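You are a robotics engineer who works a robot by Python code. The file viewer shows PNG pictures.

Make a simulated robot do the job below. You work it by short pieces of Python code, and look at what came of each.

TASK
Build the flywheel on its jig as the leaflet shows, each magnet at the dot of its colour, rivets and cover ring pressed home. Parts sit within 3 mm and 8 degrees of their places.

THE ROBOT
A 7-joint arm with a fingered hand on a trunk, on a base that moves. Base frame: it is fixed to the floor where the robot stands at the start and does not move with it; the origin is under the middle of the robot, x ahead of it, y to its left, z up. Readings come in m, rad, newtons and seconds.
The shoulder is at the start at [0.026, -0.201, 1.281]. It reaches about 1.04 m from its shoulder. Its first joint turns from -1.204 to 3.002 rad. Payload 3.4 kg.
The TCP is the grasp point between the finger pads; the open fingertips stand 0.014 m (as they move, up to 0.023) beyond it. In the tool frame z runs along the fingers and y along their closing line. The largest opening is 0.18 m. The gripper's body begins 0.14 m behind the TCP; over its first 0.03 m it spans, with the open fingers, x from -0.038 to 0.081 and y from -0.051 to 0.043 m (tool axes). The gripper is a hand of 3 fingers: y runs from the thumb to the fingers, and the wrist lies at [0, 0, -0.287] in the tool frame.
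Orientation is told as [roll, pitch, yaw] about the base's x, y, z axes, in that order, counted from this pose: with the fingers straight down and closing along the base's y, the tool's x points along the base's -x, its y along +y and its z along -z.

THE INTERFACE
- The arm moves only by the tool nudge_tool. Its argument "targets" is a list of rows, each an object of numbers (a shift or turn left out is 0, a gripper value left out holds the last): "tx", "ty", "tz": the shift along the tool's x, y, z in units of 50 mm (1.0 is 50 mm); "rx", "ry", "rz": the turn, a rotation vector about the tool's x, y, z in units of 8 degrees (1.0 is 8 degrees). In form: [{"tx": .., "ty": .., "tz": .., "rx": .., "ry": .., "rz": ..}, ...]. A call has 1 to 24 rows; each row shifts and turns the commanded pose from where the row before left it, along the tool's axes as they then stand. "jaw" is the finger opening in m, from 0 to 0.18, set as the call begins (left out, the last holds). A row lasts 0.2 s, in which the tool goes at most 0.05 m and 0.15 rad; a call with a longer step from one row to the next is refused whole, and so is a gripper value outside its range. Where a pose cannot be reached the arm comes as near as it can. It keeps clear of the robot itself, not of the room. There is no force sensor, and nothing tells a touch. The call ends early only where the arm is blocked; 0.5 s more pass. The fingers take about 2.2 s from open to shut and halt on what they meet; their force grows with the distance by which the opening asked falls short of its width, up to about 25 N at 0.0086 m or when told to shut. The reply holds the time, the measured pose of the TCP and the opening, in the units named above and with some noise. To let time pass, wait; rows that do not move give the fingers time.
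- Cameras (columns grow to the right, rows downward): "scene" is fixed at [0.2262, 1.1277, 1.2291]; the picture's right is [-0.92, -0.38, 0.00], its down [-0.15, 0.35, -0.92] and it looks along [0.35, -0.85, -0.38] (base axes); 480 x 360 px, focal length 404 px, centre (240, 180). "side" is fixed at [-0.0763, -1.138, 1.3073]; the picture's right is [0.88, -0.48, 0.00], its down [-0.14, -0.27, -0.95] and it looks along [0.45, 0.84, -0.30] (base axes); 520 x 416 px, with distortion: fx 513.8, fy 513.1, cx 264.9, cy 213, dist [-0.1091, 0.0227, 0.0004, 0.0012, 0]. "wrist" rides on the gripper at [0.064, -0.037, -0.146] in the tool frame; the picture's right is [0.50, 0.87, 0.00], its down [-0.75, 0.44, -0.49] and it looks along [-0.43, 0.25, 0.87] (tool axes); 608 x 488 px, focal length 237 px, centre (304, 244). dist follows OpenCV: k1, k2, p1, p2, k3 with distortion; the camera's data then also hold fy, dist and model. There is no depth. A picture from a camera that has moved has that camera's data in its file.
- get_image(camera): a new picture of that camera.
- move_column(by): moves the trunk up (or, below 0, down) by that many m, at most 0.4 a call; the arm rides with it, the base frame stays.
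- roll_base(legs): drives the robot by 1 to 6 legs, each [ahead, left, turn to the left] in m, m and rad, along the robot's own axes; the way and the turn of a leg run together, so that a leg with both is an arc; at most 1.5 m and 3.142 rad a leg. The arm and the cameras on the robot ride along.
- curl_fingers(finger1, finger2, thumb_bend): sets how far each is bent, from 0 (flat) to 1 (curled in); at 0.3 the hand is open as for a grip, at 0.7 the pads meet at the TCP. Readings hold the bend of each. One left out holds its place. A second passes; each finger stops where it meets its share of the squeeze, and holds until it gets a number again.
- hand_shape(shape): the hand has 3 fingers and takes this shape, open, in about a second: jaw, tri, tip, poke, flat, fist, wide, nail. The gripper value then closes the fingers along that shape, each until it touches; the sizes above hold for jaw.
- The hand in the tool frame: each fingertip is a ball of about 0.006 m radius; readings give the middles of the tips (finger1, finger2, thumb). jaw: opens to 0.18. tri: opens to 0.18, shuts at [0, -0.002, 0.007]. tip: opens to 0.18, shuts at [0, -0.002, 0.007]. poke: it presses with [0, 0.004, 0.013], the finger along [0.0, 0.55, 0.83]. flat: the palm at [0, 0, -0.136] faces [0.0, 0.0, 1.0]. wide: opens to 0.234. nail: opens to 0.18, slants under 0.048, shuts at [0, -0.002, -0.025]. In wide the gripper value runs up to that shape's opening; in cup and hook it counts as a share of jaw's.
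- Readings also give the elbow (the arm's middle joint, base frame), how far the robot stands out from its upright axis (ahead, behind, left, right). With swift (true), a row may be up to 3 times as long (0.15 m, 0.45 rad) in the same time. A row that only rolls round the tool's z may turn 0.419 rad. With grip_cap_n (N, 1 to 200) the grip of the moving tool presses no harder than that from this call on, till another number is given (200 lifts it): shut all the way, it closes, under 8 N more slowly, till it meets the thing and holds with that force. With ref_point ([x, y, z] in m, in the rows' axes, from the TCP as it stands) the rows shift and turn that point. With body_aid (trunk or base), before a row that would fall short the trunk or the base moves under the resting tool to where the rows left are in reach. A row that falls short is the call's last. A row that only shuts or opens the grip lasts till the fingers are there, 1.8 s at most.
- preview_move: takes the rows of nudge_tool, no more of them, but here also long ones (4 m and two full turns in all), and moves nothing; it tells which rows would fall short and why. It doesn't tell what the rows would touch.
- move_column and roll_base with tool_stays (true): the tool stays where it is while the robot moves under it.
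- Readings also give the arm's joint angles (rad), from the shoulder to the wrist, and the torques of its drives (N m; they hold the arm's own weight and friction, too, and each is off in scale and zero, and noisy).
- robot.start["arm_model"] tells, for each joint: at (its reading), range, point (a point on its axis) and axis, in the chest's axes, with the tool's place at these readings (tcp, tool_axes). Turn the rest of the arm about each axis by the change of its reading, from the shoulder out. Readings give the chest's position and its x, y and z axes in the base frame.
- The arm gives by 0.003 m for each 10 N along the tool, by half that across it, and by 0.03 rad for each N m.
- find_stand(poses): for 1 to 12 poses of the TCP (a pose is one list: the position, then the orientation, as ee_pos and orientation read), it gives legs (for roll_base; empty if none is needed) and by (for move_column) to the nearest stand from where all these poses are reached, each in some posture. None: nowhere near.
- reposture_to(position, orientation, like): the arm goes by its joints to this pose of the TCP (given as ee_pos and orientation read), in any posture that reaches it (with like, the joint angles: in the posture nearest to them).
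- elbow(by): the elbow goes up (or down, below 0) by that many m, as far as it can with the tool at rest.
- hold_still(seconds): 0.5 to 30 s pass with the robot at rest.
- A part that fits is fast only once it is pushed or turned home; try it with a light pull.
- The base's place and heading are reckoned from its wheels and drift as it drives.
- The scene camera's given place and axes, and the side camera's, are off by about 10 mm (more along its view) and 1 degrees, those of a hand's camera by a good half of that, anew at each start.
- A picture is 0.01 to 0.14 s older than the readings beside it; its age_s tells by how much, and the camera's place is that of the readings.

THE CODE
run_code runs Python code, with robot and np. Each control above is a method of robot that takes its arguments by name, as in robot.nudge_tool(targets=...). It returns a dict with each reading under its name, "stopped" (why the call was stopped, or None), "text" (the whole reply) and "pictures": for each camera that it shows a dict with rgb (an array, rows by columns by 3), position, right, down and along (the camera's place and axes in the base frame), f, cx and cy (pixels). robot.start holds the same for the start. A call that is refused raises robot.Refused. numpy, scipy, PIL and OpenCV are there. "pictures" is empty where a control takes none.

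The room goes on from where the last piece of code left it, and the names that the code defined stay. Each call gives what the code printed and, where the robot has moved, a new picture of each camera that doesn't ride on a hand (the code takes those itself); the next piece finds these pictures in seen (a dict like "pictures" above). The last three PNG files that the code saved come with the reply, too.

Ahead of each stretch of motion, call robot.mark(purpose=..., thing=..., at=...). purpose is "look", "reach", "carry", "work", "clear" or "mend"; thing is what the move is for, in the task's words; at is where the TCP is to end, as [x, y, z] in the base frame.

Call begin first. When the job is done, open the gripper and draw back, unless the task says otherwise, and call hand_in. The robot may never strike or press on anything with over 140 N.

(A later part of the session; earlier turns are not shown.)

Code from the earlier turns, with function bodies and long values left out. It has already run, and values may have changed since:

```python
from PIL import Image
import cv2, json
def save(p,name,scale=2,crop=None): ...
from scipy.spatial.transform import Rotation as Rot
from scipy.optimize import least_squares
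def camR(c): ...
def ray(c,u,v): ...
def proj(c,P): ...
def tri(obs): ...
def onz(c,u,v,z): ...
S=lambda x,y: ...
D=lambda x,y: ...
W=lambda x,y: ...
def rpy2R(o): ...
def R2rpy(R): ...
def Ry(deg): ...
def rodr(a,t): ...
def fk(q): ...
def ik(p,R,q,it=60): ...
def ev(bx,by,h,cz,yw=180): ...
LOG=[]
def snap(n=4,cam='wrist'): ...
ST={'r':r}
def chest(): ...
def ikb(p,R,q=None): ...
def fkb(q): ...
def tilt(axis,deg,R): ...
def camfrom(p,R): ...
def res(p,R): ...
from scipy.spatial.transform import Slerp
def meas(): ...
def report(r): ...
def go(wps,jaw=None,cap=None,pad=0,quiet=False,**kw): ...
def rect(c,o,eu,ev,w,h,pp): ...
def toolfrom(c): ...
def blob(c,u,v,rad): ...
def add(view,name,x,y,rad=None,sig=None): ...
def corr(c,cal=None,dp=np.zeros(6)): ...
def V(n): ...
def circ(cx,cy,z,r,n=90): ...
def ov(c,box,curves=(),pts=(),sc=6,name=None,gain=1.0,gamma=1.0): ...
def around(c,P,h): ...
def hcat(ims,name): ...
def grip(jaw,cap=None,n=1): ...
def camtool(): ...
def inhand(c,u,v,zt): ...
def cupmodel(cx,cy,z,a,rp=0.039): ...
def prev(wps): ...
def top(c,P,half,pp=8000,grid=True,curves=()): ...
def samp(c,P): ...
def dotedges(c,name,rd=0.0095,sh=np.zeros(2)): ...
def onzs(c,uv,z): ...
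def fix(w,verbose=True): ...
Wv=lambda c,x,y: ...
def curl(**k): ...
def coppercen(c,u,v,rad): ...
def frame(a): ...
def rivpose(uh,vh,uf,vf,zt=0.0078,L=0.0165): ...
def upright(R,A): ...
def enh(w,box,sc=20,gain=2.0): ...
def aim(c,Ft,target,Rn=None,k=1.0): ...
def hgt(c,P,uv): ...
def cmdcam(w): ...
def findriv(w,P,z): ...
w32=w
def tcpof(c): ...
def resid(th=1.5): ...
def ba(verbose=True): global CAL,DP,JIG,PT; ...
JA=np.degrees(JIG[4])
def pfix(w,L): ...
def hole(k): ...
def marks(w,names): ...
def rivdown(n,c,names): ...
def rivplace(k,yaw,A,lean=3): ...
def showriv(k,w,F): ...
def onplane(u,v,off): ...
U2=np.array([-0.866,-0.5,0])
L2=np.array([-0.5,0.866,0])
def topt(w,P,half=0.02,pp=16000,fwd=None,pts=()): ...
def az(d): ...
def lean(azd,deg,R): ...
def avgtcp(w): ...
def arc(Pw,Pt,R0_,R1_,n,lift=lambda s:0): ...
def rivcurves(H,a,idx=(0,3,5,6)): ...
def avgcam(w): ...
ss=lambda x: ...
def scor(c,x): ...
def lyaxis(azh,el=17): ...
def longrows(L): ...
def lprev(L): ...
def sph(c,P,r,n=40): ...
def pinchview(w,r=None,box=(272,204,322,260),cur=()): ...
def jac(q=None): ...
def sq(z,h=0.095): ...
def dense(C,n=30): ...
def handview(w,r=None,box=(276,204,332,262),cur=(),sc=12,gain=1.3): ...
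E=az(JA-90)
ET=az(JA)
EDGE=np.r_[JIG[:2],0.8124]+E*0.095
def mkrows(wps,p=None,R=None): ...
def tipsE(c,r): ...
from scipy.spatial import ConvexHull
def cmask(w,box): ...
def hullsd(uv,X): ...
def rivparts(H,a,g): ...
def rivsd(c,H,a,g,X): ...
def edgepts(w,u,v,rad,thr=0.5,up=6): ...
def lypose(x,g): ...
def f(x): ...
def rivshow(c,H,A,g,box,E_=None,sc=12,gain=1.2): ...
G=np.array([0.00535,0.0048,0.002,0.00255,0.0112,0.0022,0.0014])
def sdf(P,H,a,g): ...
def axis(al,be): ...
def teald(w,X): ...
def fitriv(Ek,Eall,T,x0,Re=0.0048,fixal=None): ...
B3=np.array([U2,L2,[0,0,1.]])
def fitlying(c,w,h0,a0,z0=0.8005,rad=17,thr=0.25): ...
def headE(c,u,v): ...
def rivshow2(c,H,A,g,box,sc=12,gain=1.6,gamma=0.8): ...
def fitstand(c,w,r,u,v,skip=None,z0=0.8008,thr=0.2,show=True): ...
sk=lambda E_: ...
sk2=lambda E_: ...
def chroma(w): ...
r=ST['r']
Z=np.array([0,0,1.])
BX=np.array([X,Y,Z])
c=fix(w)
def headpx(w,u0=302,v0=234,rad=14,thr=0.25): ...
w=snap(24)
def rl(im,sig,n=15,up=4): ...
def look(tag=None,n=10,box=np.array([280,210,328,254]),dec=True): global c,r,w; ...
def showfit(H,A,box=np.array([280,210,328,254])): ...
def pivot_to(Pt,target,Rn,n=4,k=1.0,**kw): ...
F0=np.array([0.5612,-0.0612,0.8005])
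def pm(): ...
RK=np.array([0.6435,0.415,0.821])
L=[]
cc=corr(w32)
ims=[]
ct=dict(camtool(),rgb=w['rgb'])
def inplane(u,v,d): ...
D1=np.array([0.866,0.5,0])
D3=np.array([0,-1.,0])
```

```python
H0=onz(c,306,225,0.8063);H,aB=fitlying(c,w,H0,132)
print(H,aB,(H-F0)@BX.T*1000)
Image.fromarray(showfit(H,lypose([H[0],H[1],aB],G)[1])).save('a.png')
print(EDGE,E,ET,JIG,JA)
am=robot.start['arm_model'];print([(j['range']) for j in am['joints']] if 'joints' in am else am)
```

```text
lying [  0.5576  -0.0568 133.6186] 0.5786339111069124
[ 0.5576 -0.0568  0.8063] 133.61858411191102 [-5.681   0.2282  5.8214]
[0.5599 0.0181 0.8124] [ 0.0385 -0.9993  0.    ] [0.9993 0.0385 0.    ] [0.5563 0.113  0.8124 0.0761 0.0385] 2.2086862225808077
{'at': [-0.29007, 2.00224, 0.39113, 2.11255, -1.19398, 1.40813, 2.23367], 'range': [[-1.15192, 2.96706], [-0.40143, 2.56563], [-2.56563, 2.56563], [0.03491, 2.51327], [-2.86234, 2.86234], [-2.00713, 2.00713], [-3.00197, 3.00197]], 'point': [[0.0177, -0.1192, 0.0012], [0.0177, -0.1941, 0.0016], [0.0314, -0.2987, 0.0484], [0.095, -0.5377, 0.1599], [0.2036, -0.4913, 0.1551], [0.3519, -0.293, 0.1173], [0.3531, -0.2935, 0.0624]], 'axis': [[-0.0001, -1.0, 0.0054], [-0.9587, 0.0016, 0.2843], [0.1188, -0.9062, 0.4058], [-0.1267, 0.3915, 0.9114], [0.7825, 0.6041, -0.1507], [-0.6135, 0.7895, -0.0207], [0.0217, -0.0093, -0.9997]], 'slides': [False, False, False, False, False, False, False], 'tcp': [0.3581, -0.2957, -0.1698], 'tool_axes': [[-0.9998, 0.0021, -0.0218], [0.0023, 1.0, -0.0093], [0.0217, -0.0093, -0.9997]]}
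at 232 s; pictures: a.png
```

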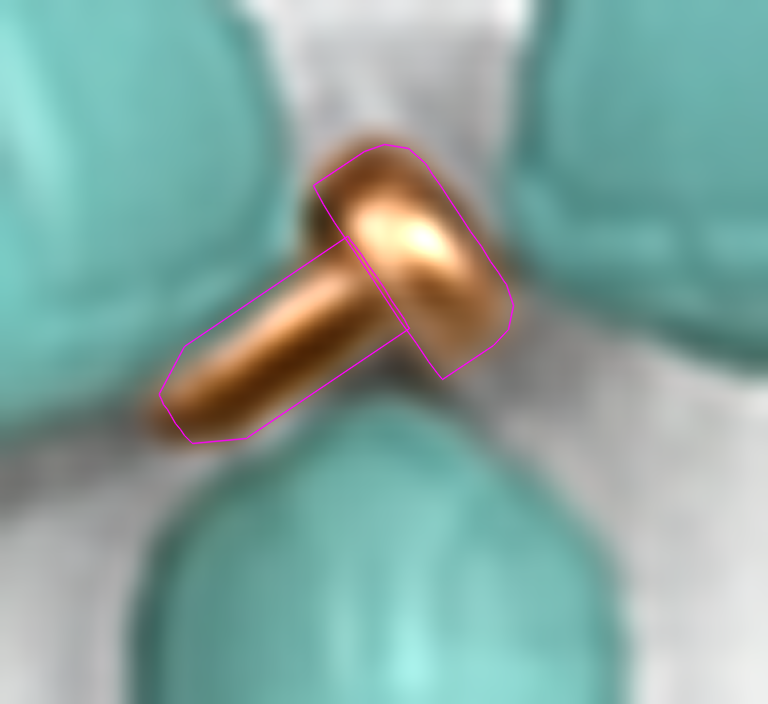

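```python
HB=H.copy()
Pc=np.array([HB[0],HB[1],0.8148])-az(aB)*0.001
for a_,P in [(272,EDGE+ET*-0.06),(272,EDGE+ET*0.0),(250,EDGE+ET*-0.06),(290,EDGE+ET*-0.06),(182,np.array([0.4614,0.05,0.8124]))]:
    P=P+[0,0,0.013];Rv=Ry(aB+210);Rm=Ry(a_+30)
    L=[(Pc,Rv),(Pc+[0,0,0.03],Rv),(P+[0,0,0.02],lean(a_,35,Rm)),(P,lean(a_,73,Rm))]
    print(a_,P,lprev(L))
    q=None
    for p_,R_ in L:
        res=ikb(p_,R_,q);q=res[0] if isinstance(res,tuple) else res
    print('   ',res)
```

```text
272 [0.5    0.0158 0.8254] every row is in reach

    (array([-0.2688,  1.4741, -1.4698,  1.4808,  0.6828,  1.3766,  0.9032]), np.float64(2.366917601307821e-16), np.float64(0.6305124850752395))
272 [0.5599 0.0181 0.8254] every row is in reach

    (array([-0.2209,  1.445 , -1.3952,  1.3375,  0.6332,  1.3927,  1.0712]), np.float64(1.8817978627776277e-16), np.float64(0.6144476085811641))
250 [0.5    0.0158 0.8254] every row is in reach

    (array([-0.2969,  1.4732, -1.5594,  1.7414,  1.0918,  1.3992,  0.6633]), np.float64(3.5177470889950604e-16), np.float64(0.6079609535097208))
290 [0.5    0.0158 0.8254] every row is in reach

    (array([-0.2067,  1.4249, -1.3559,  1.2457,  0.3006,  1.4465,  1.1042]), np.float64(1.6994568493519036e-16), np.float64(0.5606006428874772))
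182 [0.4614 0.05   0.8254] would fall short: row 3, 4 (row 3: joint 3, 7 at its end (1 is at the shoulder); short by 0.033 m and 0.541 rad; another posture of the arm reaches the last pose; with body_aid the robot looks for a place from which the rows are in reach)

    (array([-1.0008,  0.6709, -0.5119,  1.8793, -1.5234, -1.3779,  3.002 ]), np.float64(0.12455893911976515), np.float64(0.0))
at 232 s; pictures: scene, side
```

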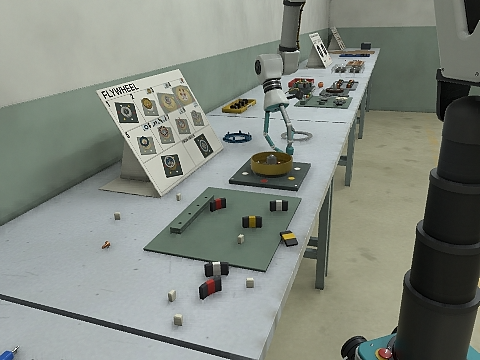

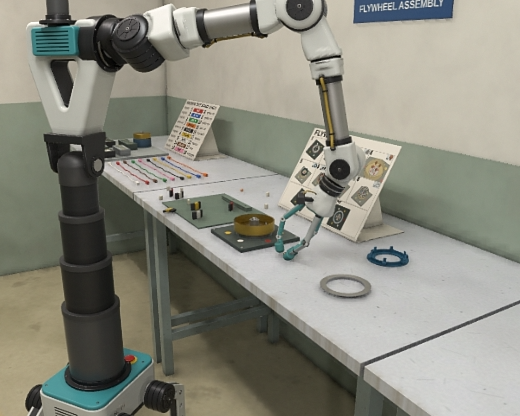

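```python
Rv=Ry(aB+210);Pc=np.array([HB[0],HB[1],0.8152])-az(aB)*0.001
robot.mark(purpose='mend',thing='rivet',at=Pc.tolist())
off=c['tcp']-ST['p'];print(off)
p0=ST['p'].copy();sl=Slerp([0,1],Rot.from_matrix([ST['R'],Rv]));pe=Pc-off*[0.7,0.7,0]+[0,0,0.0008];W=[]
for s in np.linspace(0,1,9)[1:]:
    W.append((p0+(pe-p0)*ss(s)+Z*0.0065*np.sin(np.pi*s**0.6),sl(ss(s)).as_matrix()))
go(W,jaw=0.032,cap=4)
def lookl(tag=None,H0=None,a0=None,z0=0.8005,usefix=True):
    global w,c,r
    w=snap(6);r=ST['r'];c=fix(w) if usefix else avgcam(w)
    H,a=fitlying(c,w,H0,a0,z0=z0);TT=np.array([c['tcp']+c['Rt']@t for t in np.array(r['fingertips'])])
    B_=np.array([-az(a),-az(a+90),Z]);print('tips rel head (to foot, side, height over surface)',(((TT-[H[0],H[1],z0])@B_.T)*1000).round(1).tolist(),'tq',r['joint torques'])
    Hh,A_,_=lypose([H[0],H[1],a],G);u,v=proj(c,H)[0].astype(int)
    Image.fromarray(rivshow(c,H,A_,G,np.array([u-45,v-35,u+45,v+35]),sc=9)).save('a.png')
    if tag: globals()['w%s'%tag]=w;globals()['c%s'%tag]=c;globals()['r%s'%tag]=r
    return H,a,TT
HB,aB,TT=lookl(95,HB,aB);print(avgtcp(w))
```

```text
[ 0.0003 -0.0016  0.0002]
t 234.3 pos [ 0.5577 -0.0593  0.815 ] err mm [-0.3 -2.8 -1. ] rot err deg [-0.03 -0.11 -0.35] w 0.0318 q [-0.39  2.02 -1.12  2.15  0.11 -0.18  1.07] stopped None
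fix {'dWn': 48} dp [-1.5  0.2  0.5  0.6  1.1  0.9] rd 0.0088 rms 0.25 tcp [ 0.5582 -0.0586  0.8148]
lying [  0.5571  -0.057  133.0249] 0.33013671530404104
tips rel head (to foot, side, height over surface) [[-19.7, -0.5, 7.8], [12.7, 19.3, 7.7], [13.8, -20.3, 7.8]] tq [3.44, 16.47, 2.05, 2.3, -0.12, -0.01, -0.06]
[ 0.5588 -0.0592  0.8147]
at 234 s; pictures: scene, side, a.png
```

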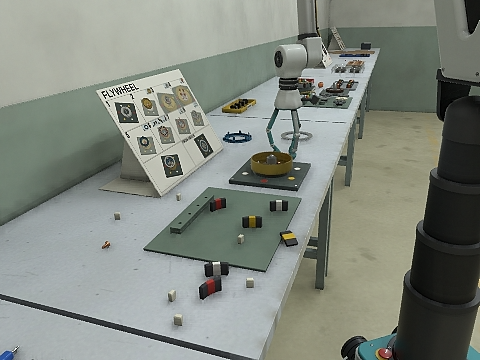

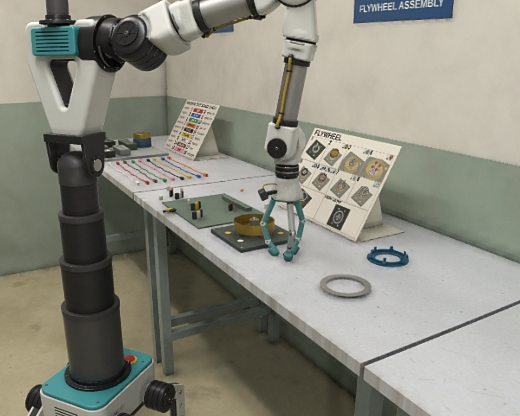

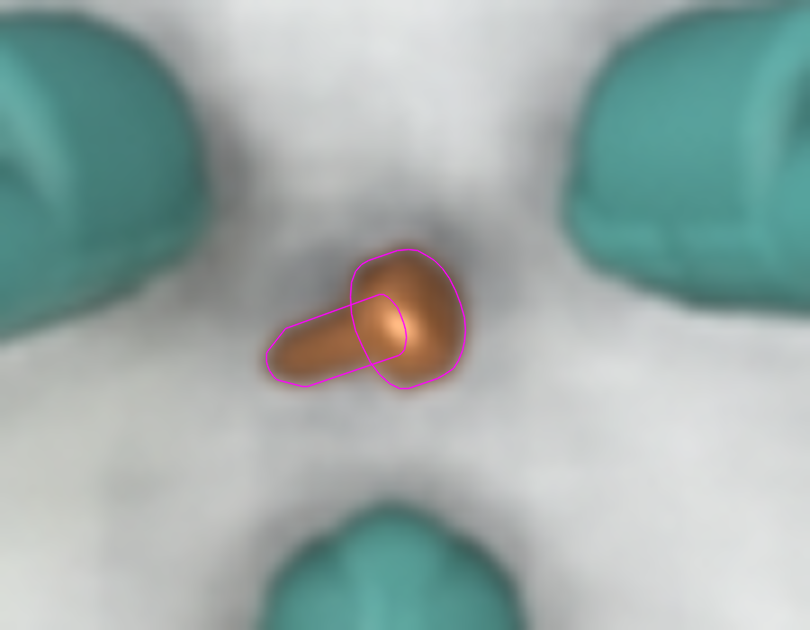

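```python
go([(ST['p']+az(aB)*0.001-Z*0.0009,None,0.001)])
grip(0.0,4)
HB2,aB2,TT=lookl(96,HB,aB)
```

```text
t 235.0 pos [ 0.5587 -0.0592  0.8159] err mm [ 1.3 -3.5  0.8] rot err deg [-0.03 -0.11 -0.35] w 0.0318 q [-0.39  2.02 -1.12  2.15  0.11 -0.18  1.07] stopped None
t 236.5 pos [ 0.5586 -0.0589  0.8155] err mm [ 1.2 -3.2  0.4] rot err deg [-0.03 -0.11 -0.35] w 0.0039 q [-0.39  2.02 -1.12  2.15  0.11 -0.18  1.07] stopped None
tips [[0.008, 0.0052, 0.0073], [-0.008, 0.0052, 0.0069], [0.0003, -0.0073, 0.0068]] [0.69, 0.68, 0.7]
fix {'dWn': 48} dp [-0.8 -0.   0.2  0.2  0.8  0.6] rd 0.0088 rms 0.23 tcp [ 0.5574 -0.0575  0.8137]
lying [ 0.5605 -0.0539 56.8775] 1.6628522527431961
tips rel head (to foot, side, height over surface) [[2.0, -9.8, 5.9], [-2.6, 5.5, 6.3], [11.7, 1.1, 6.4]] tq [3.53, 16.29, 1.49, 2.08, -0.23, -0.01, -0.05]
at 237 s; pictures: scene, side, a.png
```

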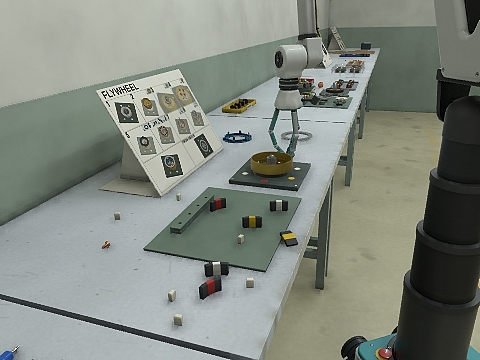

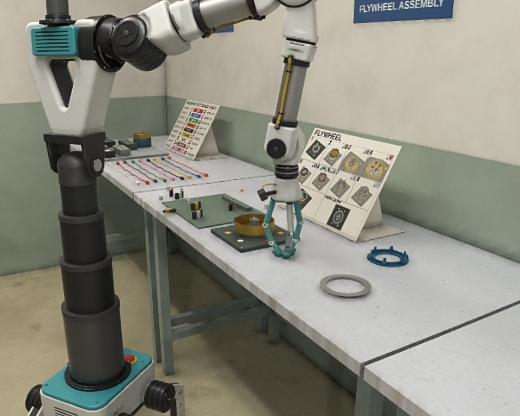

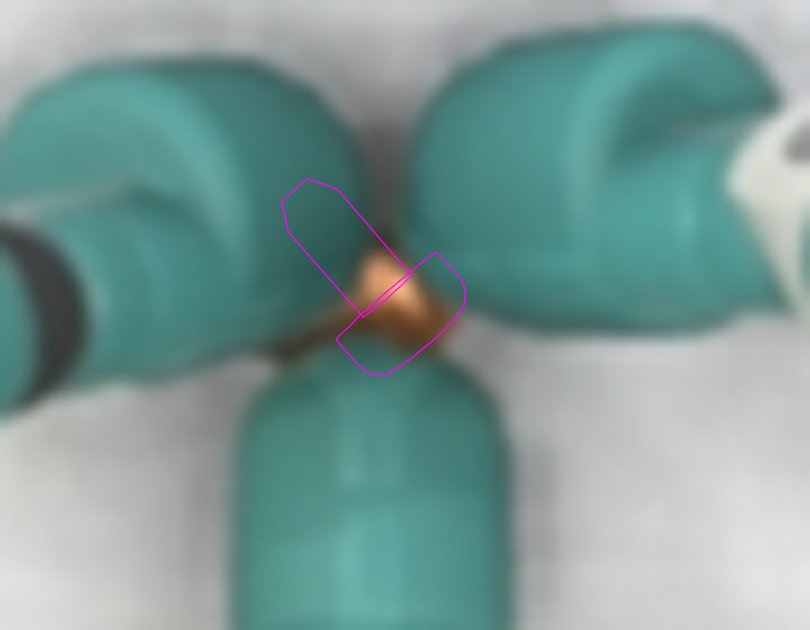

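```python
a2=266;X=az(a2);Y=az(a2+90);BX=np.array([X,Y,Z])
FS=EDGE+ET*0.062-E*0.0055;print(FS)
Ft=U2*0.00984+Z*0.0115
def flow(p1,R1,n,h=0.0,lead=0.0,rs=(0.0,1.0),p0=None,R0=None,hs=1.0):
    """smooth path with an arch of height h; xy starts after lead; the turn runs over the share rs"""
    p0=ST['p'].copy() if p0 is None else p0;R0=ST['R'] if R0 is None else R0;sl=Slerp([0,1],Rot.from_matrix([R0,R1]));W=[]
    for s in np.linspace(0,1,n+1)[1:]:
        u=ss(np.clip((s-lead)/(1-lead),0,1));p=p0+(p1-p0)*u;p[2]=p0[2]+(p1[2]-p0[2])*ss(s)+h*np.sin(np.pi*s**hs)
        W.append((p,sl(ss(np.clip((s-rs[0])/(rs[1]-rs[0]),0,1))).as_matrix()))
    return W
Rs=lean(a2,71,Ry(a2+30));p1=FS+Z*0.009-Rs@Ft;print(p1)
W=flow(p1,Rs,18,h=0.028,lead=0.1,rs=(0.08,1.0),hs=0.7)
print(prev(W)[:200])
robot.mark(purpose='carry',thing='rivet',at=p1.tolist())
go(W)
w=snap(12);r=ST['r'];c=fix(w);w97,c97,r97=w,c,r;print(r['fingertips'],r['joint torques'])
save(w,'w.png',2)
```

```text
[0.6217 0.026  0.8124]
[0.6211 0.0183 0.8344]
every row is in reach
fingertips at the last pose, as now bent (base frame): [[0.622, 0.026, 0.841], [0.63, 0.02, 0.827], [0.615, 0.022, 0.828]]
t 240.5 pos [0.6203 0.0164 0.8358] err mm [-0.8 -1.9  1.4] rot err deg [ 0.02  0.37 -0.17] w 0.005 q [-0.01  1.5  -1.56  1.37  0.74  1.34  1.13] stopped None
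fix {'dR0': 48, 'dYf': 32, 'dYn': 19, 'dWn': 48} dp [-0.7  1.1  1.5 -1.   0.4  1.7] rd 0.0089 rms 0.32 tcp [0.6206 0.0179 0.8347]
[[0.008, 0.0052, 0.0073], [-0.008, 0.0052, 0.0069], [0.0003, -0.0073, 0.0068]] [0.14, 21.58, 1.11, -0.59, 0.19, 0.94, -0.07]
at 241 s; pictures: scene, side, w.png
```

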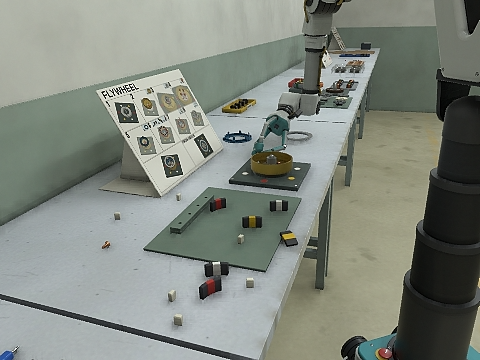

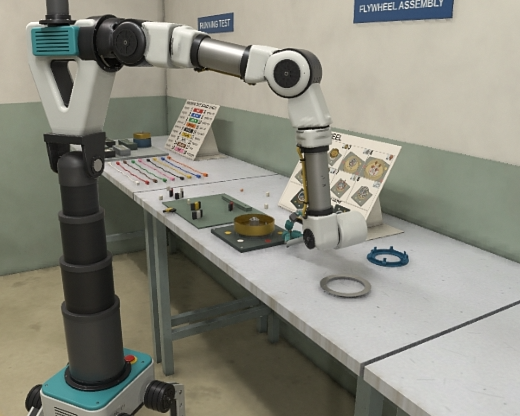

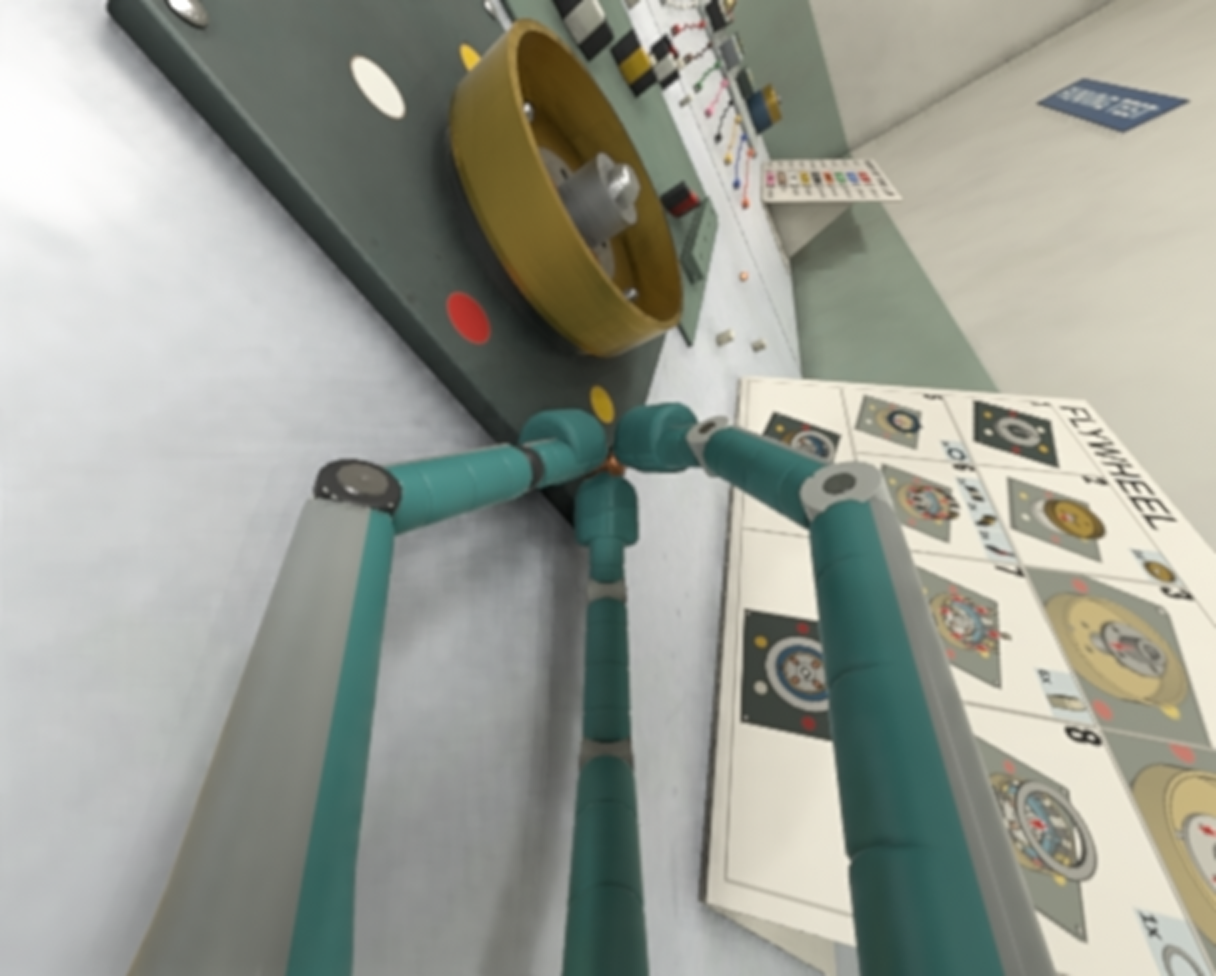

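```python
def inhand(al,r=None,be=0.0,e=0.0024,dn=0.0044):
    r=ST['r'] if r is None else r;tp=np.array(r['fingertips']);l=tp[1]-tp[2];l/=np.linalg.norm(l);u=np.cross(l,[0,0,1.]);u/=np.linalg.norm(u);u*=np.sign(u@U2);z=np.cross(u,l);z*=np.sign(z[2])
    A=np.cos(np.radians(al))*u+np.sin(np.radians(al))*z;n=-np.sin(np.radians(al))*u+np.cos(np.radians(al))*z
    A=A*np.cos(np.radians(be))+l*np.sin(np.radians(be))
    U_=tp[1:].mean(0)+n*e-A*dn;return U_-A*G[1]/2,A,U_+A*G[4],l
def dshow(w,box,gain=2.0,sc=4):
    d=rl(w['rgb'][box[1]:box[3],box[0]:box[2]],1.0,12);d=cv2.resize(d,None,fx=sc,fy=sc,interpolation=cv2.INTER_CUBIC);return (255*(np.clip(d*gain,0,255)/255)**0.8).astype(np.uint8)
def drawriv(im,cam,H,A,box,k=16):
    im=im.copy()
    for P in rivparts(H,A,G):
        uv=(proj(cam,P)-box[:2])*k;cv2.polylines(im,[uv[ConvexHull(uv).vertices].astype(np.int32)],True,(255,0,255),1,cv2.LINE_AA)
    return im
box=np.array([284,216,322,248]);Hh,Ah,Ft,l_=inhand(17);print(Hh,Ah,Ft,l_,[np.round(np.array(sdf(t,Hh,Ah,G))*1000,1) for t in np.array(r['fingertips'])])
d1=dshow(w96,box);d2=dshow(w97,box)
Image.fromarray(np.vstack([np.hstack([d1,d2]),np.hstack([drawriv(d1,camtool(),Hh,Ah,box),drawriv(d2,camtool(),Hh,Ah,box)])])).save('a.png')
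```

```text
[0.0022 0.0029 0.0072] [-0.7956 -0.5306  0.2924] [-0.0087 -0.0043  0.0111] [-0.5531  0.8331  0.0067] [array([3.4, 8.2]), array([5.1, 5.3]), array([5.1, 5.3])]
at 241 s; pictures: a.png
```

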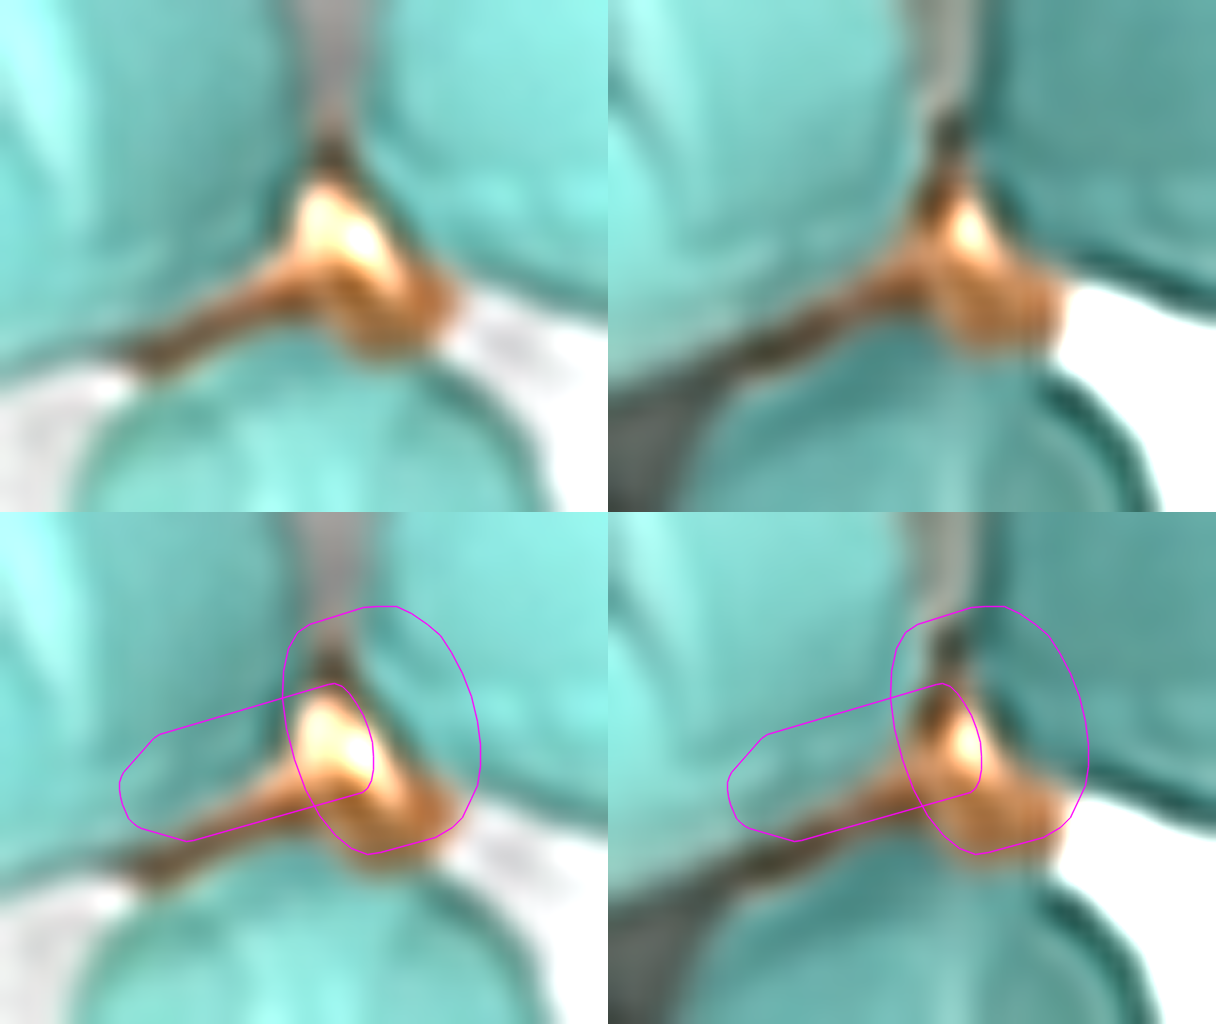

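```python
Ek=np.array([(466,300),(447,333),(412,355),(375,358),(337,335),(168,378),(132,366)])/16+box[:2]
ct=camtool();tp=np.array(r['fingertips'])
def fitk(Ek,al,tp,hz=None):
    def f(x):
        A=axis(al,x[3]);H=x[:3];d=np.array([sdf(t,H,A,G) for t in tp])
        return np.r_[rivsd(ct,H,A,G,Ek)/0.4,(d.min(1)-0.0049)/0.0008,(H[2]-hz)/0.0007]
    s=least_squares(f,np.r_[0.002,0.002,0.008,0],x_scale=[0.001]*3+[5]);return s
ims=[]
for al in (7,17,27):
    s=fitk(Ek,al,tp,0.0083);A=axis(al,s.x[3]);print(al,s.x.round(4),'cost %.1f'%s.cost,s.fun.round(1),'foot',(B3@(s.x[:3]+A*0.0136)*1000).round(1));ims.append(drawriv(d1,ct,s.x[:3],A,box))
Image.fromarray(np.hstack(ims)).save('a.png')
```

```text
7 [ 0.0007  0.0034  0.0082 -1.8076] cost 1.7 [-0.1  0.2  0.8 -0.7  0.1  0.7 -0.4 -0.1 -1.2  0.2 -0.2] foot [11.2  2.2  9.8]
17 [0.0006 0.0032 0.0082 6.8192] cost 6.3 [-0.3  0.5  1.1 -0.7 -1.9  0.6  1.9  0.3 -1.6 -0.2 -0.2] foot [10.9  4.1 12.1]
27 [ 0.0001  0.0026  0.0079 13.    ] cost 26.0 [ 0.9  1.5  1.1 -1.  -4.7  1.6  4.3  0.6 -1.6 -0.6 -0.6] foot [10.5  5.3 13.9]
at 241 s; pictures: a.png
```

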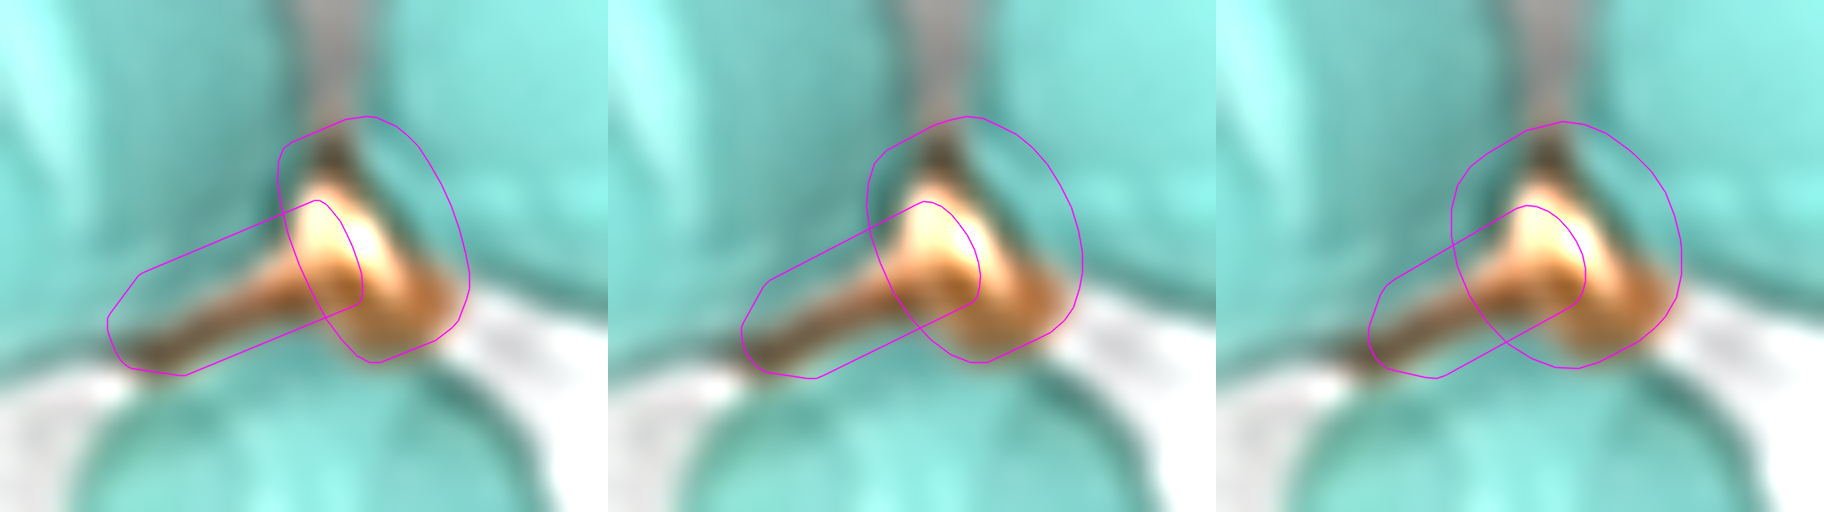

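```python
ed=np.array([EDGE+ET*t for t in np.linspace(-0.03,0.095,30)]);eb=ed-Z*0.0119
ct_=[np.array([FS+0.0014*az(a) for a in range(0,361,30)])]
im=ov(c,(215,150,345,280),[ed,eb]+ct_,sc=8,gain=1.6,gamma=0.8);Image.fromarray(im).save('a.png')
print(c['tcp'],ST['p'],np.degrees(Rot.from_matrix(c['Rt']@ST['R'].T).as_rotvec()))
```

```text
[0.6206 0.0179 0.8347] [0.6211 0.0183 0.8344] [ 0.0067  0.509  -0.1837]
at 241 s; pictures: a.png
```

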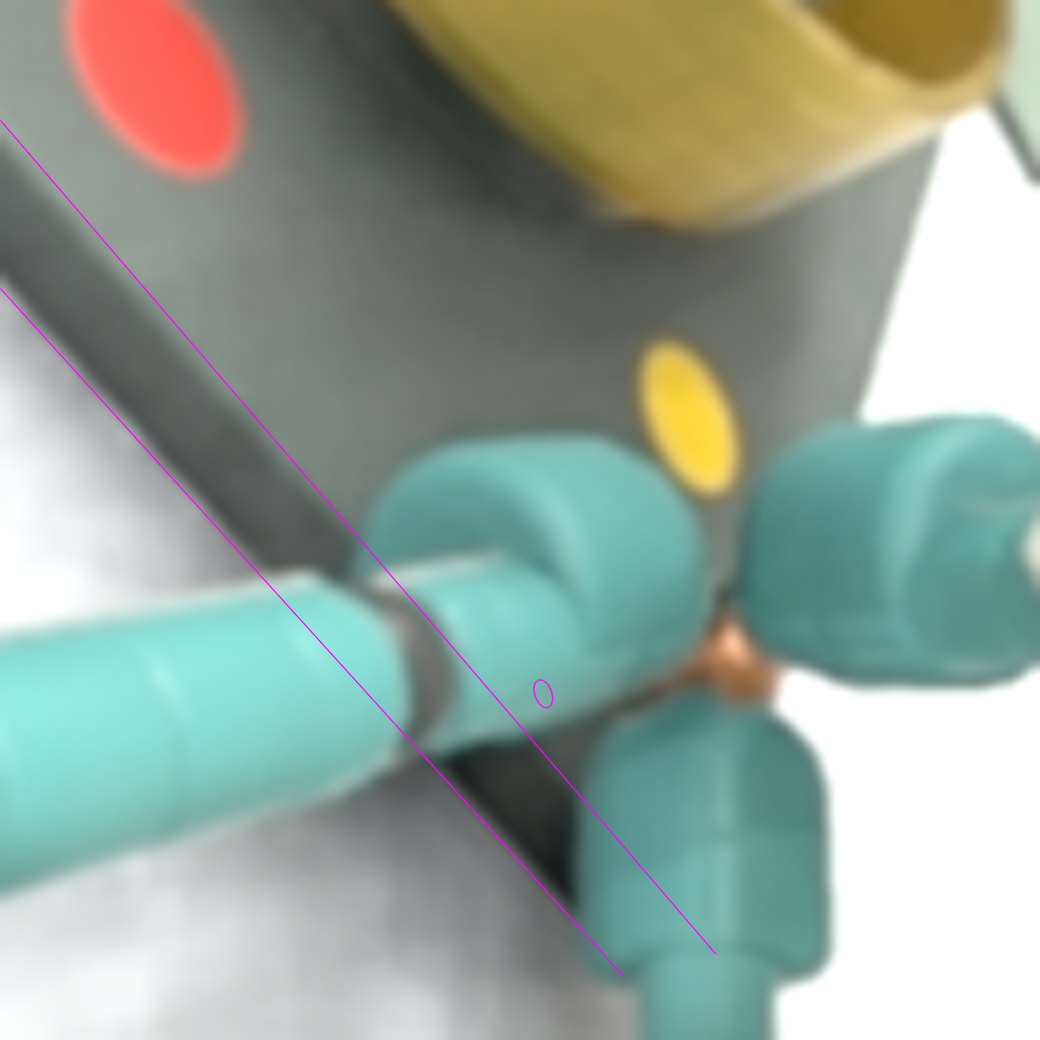

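```python
Ft=U2*0.011+L2*0.003+Z*0.011;FS=EDGE+ET*0.062-E*0.0048
Rs=lean(a2,75,Ry(a2+30));pe=aim(c,Ft,FS+Z*0.0008,Rs)
robot.mark(purpose='carry',thing='rivet',at=pe.tolist())
go([(pe+Z*0.005,Rs,0.003),(pe,Rs,0.0013)],cap=3)
def look2(tag=None,n=10,box=np.array([280,210,328,254]),gain=1.8):
    global w,c,r
    w=snap(n);r=ST['r'];c=fix(w,verbose=False)
    TT=np.array([c['tcp']+c['Rt']@t for t in np.array(r['fingertips'])])
    print('tcp',c['tcp'],'meas',r['ee_pos'],'tips rel FS',(((TT-FS)@BX.T)*1000).round(1).tolist(),'foot',((c['tcp']+c['Rt']@Ft-FS)@BX.T*1000).round(1),'tq',r['joint torques'],r['fingertips'])
    Image.fromarray(dshow(w,box,gain)).save('a.png')
    if tag: globals()['w%s'%tag]=w;globals()['c%s'%tag]=c;globals()['r%s'%tag]=r
look2(98)
```

```text
t 242.2 pos [0.6187 0.0159 0.8251] err mm [-0.1 -2.3 -1.3] rot err deg [-0.1   0.13 -0.1 ] w 0.0056 q [-0.02  1.42 -1.56  1.26  0.75  1.43  1.14] stopped None
tcp [0.6189 0.0175 0.826 ] meas [0.6187, 0.0159, 0.8251] tips rel FS [[-1.6, -1.7, 20.8], [2.8, 7.0, 6.8], [2.3, -8.7, 8.5]] foot [0.2 0.7 0.1] tq [-0.35, 21.48, 1.38, -0.18, 0.29, 0.57, -0.13] [[0.008, 0.0052, 0.0073], [-0.0091, 0.0054, 0.0068], [0.0003, -0.0073, 0.0068]]
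at 242 s; pictures: scene, side, a.png
```

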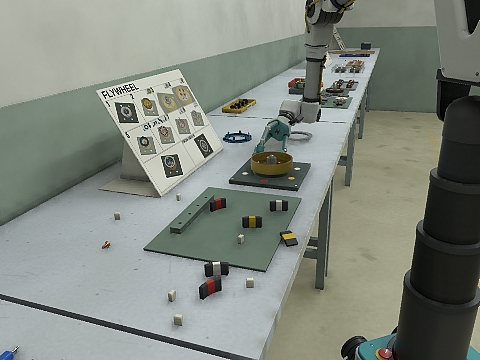

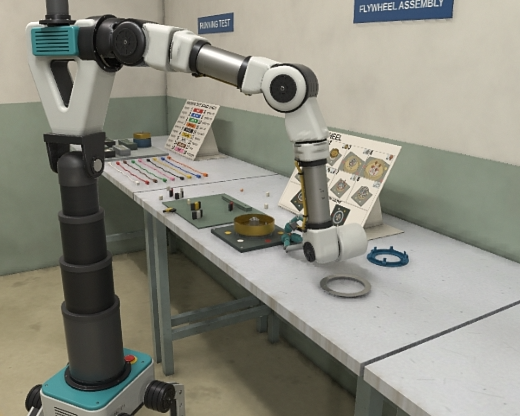

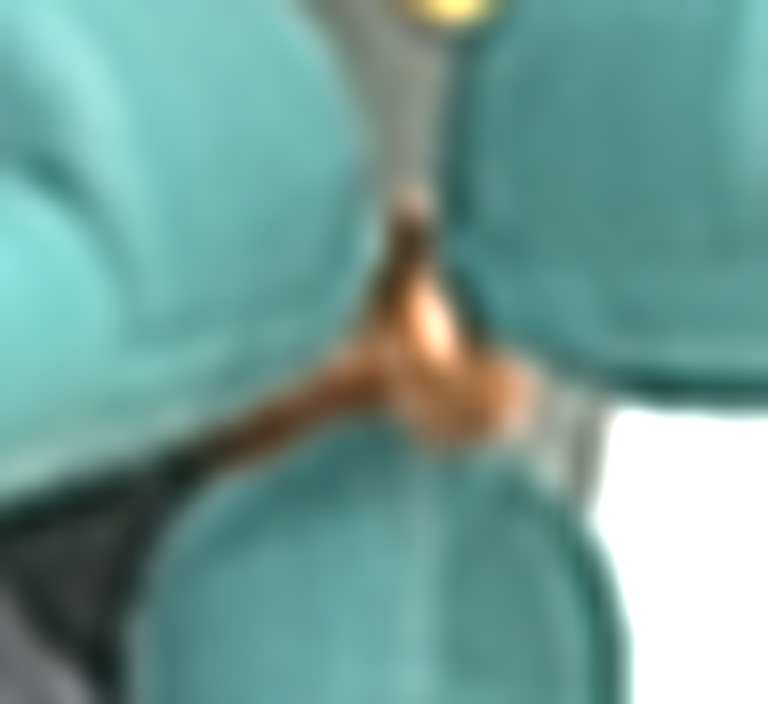

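```python
curl(finger2=0.678,thumb_bend=0.687)
look2(99,n=16)
```

```text
t 243.6 pos [0.6185 0.0155 0.8252] err mm [-0.3 -2.7 -1.2] rot err deg [-0.05  0.1  -0.25] w 0.004 q [-0.02  1.42 -1.56  1.26  0.75  1.43  1.14] stopped None
tips [[0.0092, 0.0062, 0.0081], [-0.0112, 0.0076, 0.0075], [-0.0003, -0.0115, 0.007]] [0.68, 0.67, 0.68]
tcp [0.6187 0.0169 0.8263] meas [0.6185, 0.0155, 0.8252] tips rel FS [[-2.2, -1.6, 22.4], [2.9, 9.8, 6.2], [3.3, -12.2, 6.2]] foot [0.8 0.6 0.3] tq [-0.16, 21.22, 1.07, -0.3, 0.01, 0.35, -0.06] [[0.0092, 0.0062, 0.0081], [-0.0112, 0.0076, 0.0075], [-0.0003, -0.0115, 0.007]]
at 244 s; pictures: scene, side, a.png
```

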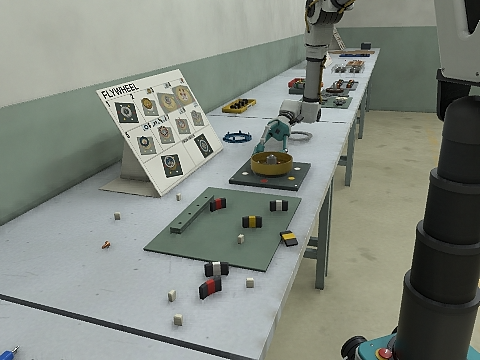

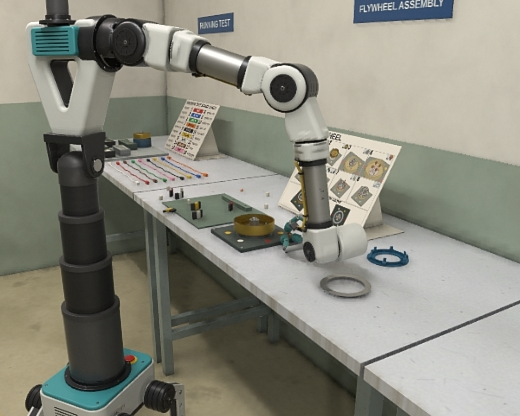

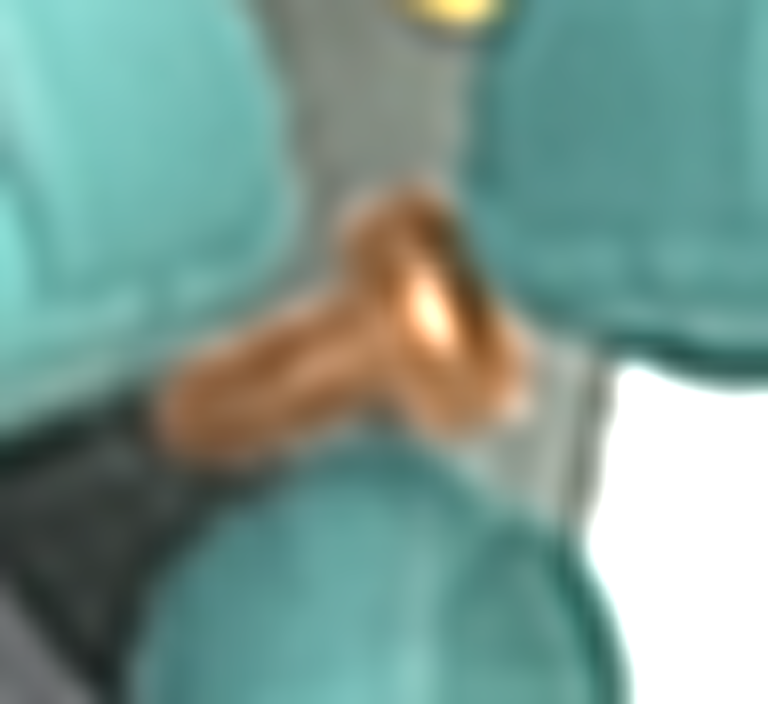

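```python
def fitstand2(c,w,r,F0,z0=0.8124,thr=0.2,skip=None,sz=0.0005,box=np.array([280,210,328,254])):
    u,v=proj(c,np.array([F0[0],F0[1],z0+0.009]))[0];Ep=edgepts(w,u,v,17,thr=thr)
    if skip is not None: Ep=Ep[~skip(Ep)]
    def pose(x):
        A=-(np.tan(np.radians(x[2]))*X+np.tan(np.radians(x[3]))*Y+Z);A/=np.linalg.norm(A)
        F=np.array([x[0],x[1],z0+x[4]+G[6]*np.sqrt(1-A[2]**2)]);return F-A*(G[1]/2+G[4]),A,F
    s=least_squares(lambda x:np.r_[(rivsd(c,*pose(x)[:2],G,Ep)-x[5])/0.3*np.sqrt(20/len(Ep)),x[4]/sz,x[5]/0.5],[F0[0],F0[1],0,0,0,0],x_scale=[0.001,0.001,5,5,0.001,0.3],loss='soft_l1')
    H,A,F=pose(s.x);TT=np.array([c['tcp']+c['Rt']@t for t in np.array(r['fingertips'])]);sd=np.sqrt(np.diag(np.linalg.inv(s.jac.T@s.jac)))
    print('thr',thr,'tilt X %.1f+-%.1f, Y %.1f+-%.1f, dz %.1f, bias %.2f'%(s.x[2],sd[2],s.x[3],sd[3],s.x[4]*1000,s.x[5]),'cost %.1f'%s.cost,'foot',F,'edge dist %.1f'%(-(F-EDGE)@E*1000))
    print('   tips rel foot',(((TT-F)@BX.T)*1000).round(1).tolist(),'dist',(np.array([sdf(t,H,A,G) for t in TT])*1000).round(1).tolist())
    im=drawriv(dshow(w,box,1.8),c,H,A,box)
    for q in (Ep-box[:2])*16: cv2.circle(im,(int(q[0]),int(q[1])),2,(0,255,0),-1)
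    return H,A,F,im
sk=lambda E:((E[:,0]-306)-(E[:,1]-222)*0.75>-1.2)&(E[:,1]<232)&(E[:,0]>306.5)
ims=[]
for thr in (0.15,0.28):
    H,A,F,im=fitstand2(c,w,r,FS,thr=thr,skip=sk);ims.append(im)
Image.fromarray(np.hstack(ims)).save('a.png')
```

```text
thr 0.15 tilt X -16.3+-2.5, Y 3.3+-1.4, dz 0.3, bias 0.70 cost 10.1 foot [0.6203 0.0223 0.8131] edge dist 1.9
   tips rel foot [[-5.2, -0.4, 21.7], [-0.2, 10.9, 5.5], [0.3, -11.0, 5.6]] dist [[6.3, 11.1], [7.6, 8.2], [9.0, 8.9]]
thr 0.28 tilt X -15.3+-2.3, Y 3.4+-1.3, dz 0.1, bias -0.08 cost 7.1 foot [0.6204 0.0226 0.8129] edge dist 2.2
   tips rel foot [[-4.9, -0.5, 21.9], [0.1, 10.9, 5.7], [0.6, -11.1, 5.8]] dist [[6.4, 11.2], [7.4, 8.1], [9.0, 9.0]]
at 244 s; pictures: a.png
```

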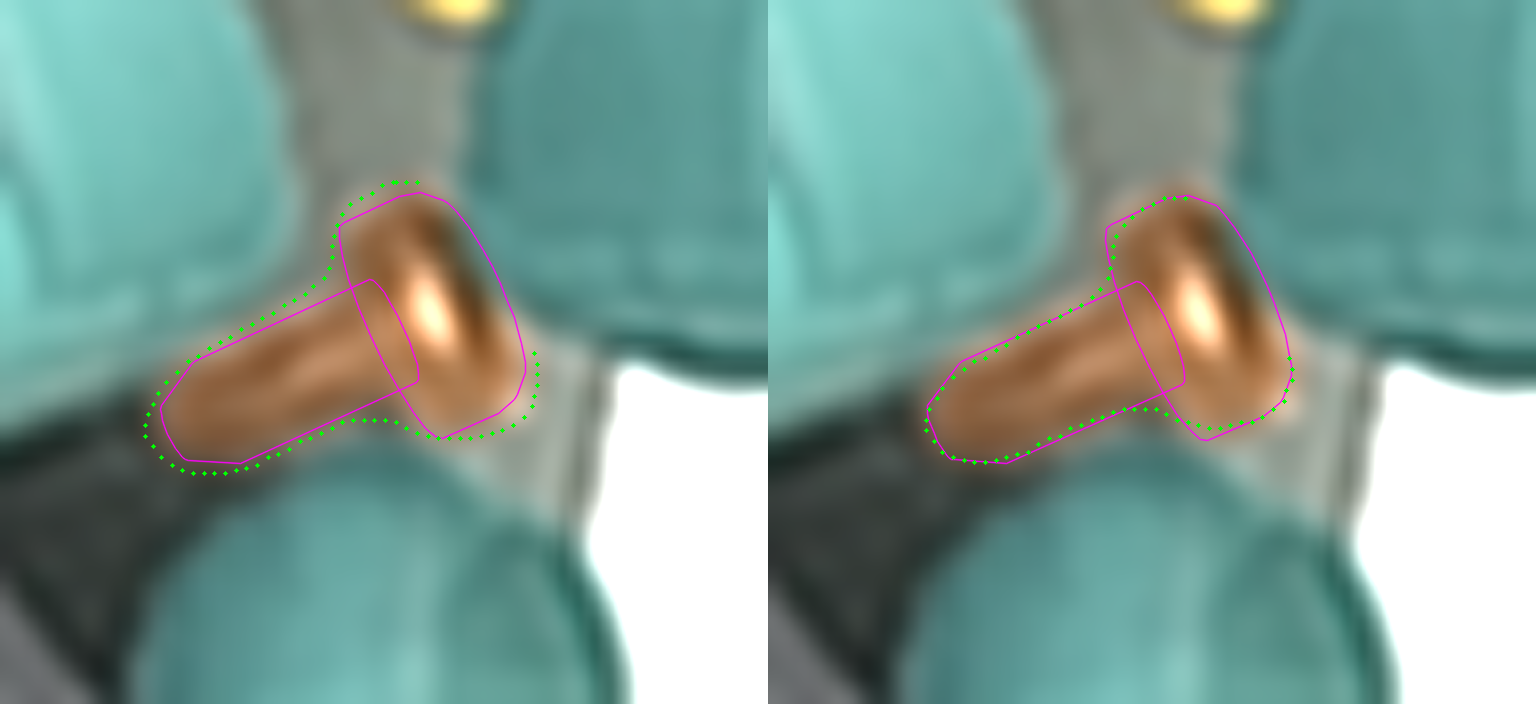

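```python
def scan(c,w,F0,z0=0.8124,thr=0.25,skip=None,txs=(-20,-15,-10,-5,0,5),box=np.array([280,210,328,254])):
    u,v=proj(c,np.array([F0[0],F0[1],z0+0.009]))[0];Ep=edgepts(w,u,v,17,thr=thr)
    if skip is not None: Ep=Ep[~skip(Ep)]
    out=[];d=dshow(w,box,1.8,sc=3)
    for tx,ty in [(t,None) for t in txs]+[(0,0)]:
        def pose(x):
            A=-(np.tan(np.radians(tx))*X+np.tan(np.radians(x[2] if ty is None else ty))*Y+Z);A/=np.linalg.norm(A)
            F=np.array([x[0],x[1],z0+x[3]+G[6]*np.sqrt(1-A[2]**2)]);return F-A*(G[1]/2+G[4]),A,F
        s=least_squares(lambda x:np.r_[(rivsd(c,*pose(x)[:2],G,Ep)-x[4])/0.3*np.sqrt(20/len(Ep)),x[3]/0.0005,x[4]/0.5],[F0[0],F0[1],0,0,0],x_scale=[0.001,0.001,5,0.001,0.3],loss='soft_l1')
        H,A,F=pose(s.x);print(tx,ty,'Y %.1f dz %.1f bias %.2f cost %.1f'%(s.x[2],s.x[3]*1000,s.x[4],s.cost),'foot rel FS',((F-FS)@BX.T*1000).round(1),'f1 dist %.1f'%(1000*sdf(c['tcp']+c['Rt']@np.array(r['fingertips'][0]),H,A,G)[0]));out.append(drawriv(d,c,H,A,box,12))
    return out
o=scan(c,w,FS,skip=sk)
Image.fromarray(np.hstack([o[1],o[3],o[6]])).save('a.png')
```

```text
-20 None Y 5.3 dz 0.0 bias 0.11 cost 8.7 foot rel FS [ 3.2 -1.3  0.5] f1 dist 6.3
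-15 None Y 3.0 dz 0.2 bias 0.07 cost 7.5 foot rel FS [ 2.9 -1.1  0.5] f1 dist 6.4
-10 None Y 1.0 dz 0.4 bias 0.05 cost 10.0 foot rel FS [ 2.5 -1.   0.6] f1 dist 6.2
-5 None Y -1.0 dz 0.6 bias 0.03 cost 17.7 foot rel FS [ 2.1 -0.9  0.7] f1 dist 6.0
0 None Y -3.0 dz 0.9 bias 0.02 cost 30.5 foot rel FS [ 1.7 -0.7  0.9] f1 dist 5.5
5 None Y -5.1 dz 0.9 bias 0.03 cost 47.7 foot rel FS [ 1.1 -0.5  1.1] f1 dist 5.1
0 0 Y -40444.2 dz 0.5 bias 0.03 cost 34.8 foot rel FS [ 1.  -0.8  0.5] f1 dist 5.9
at 244 s; pictures: a.png
```

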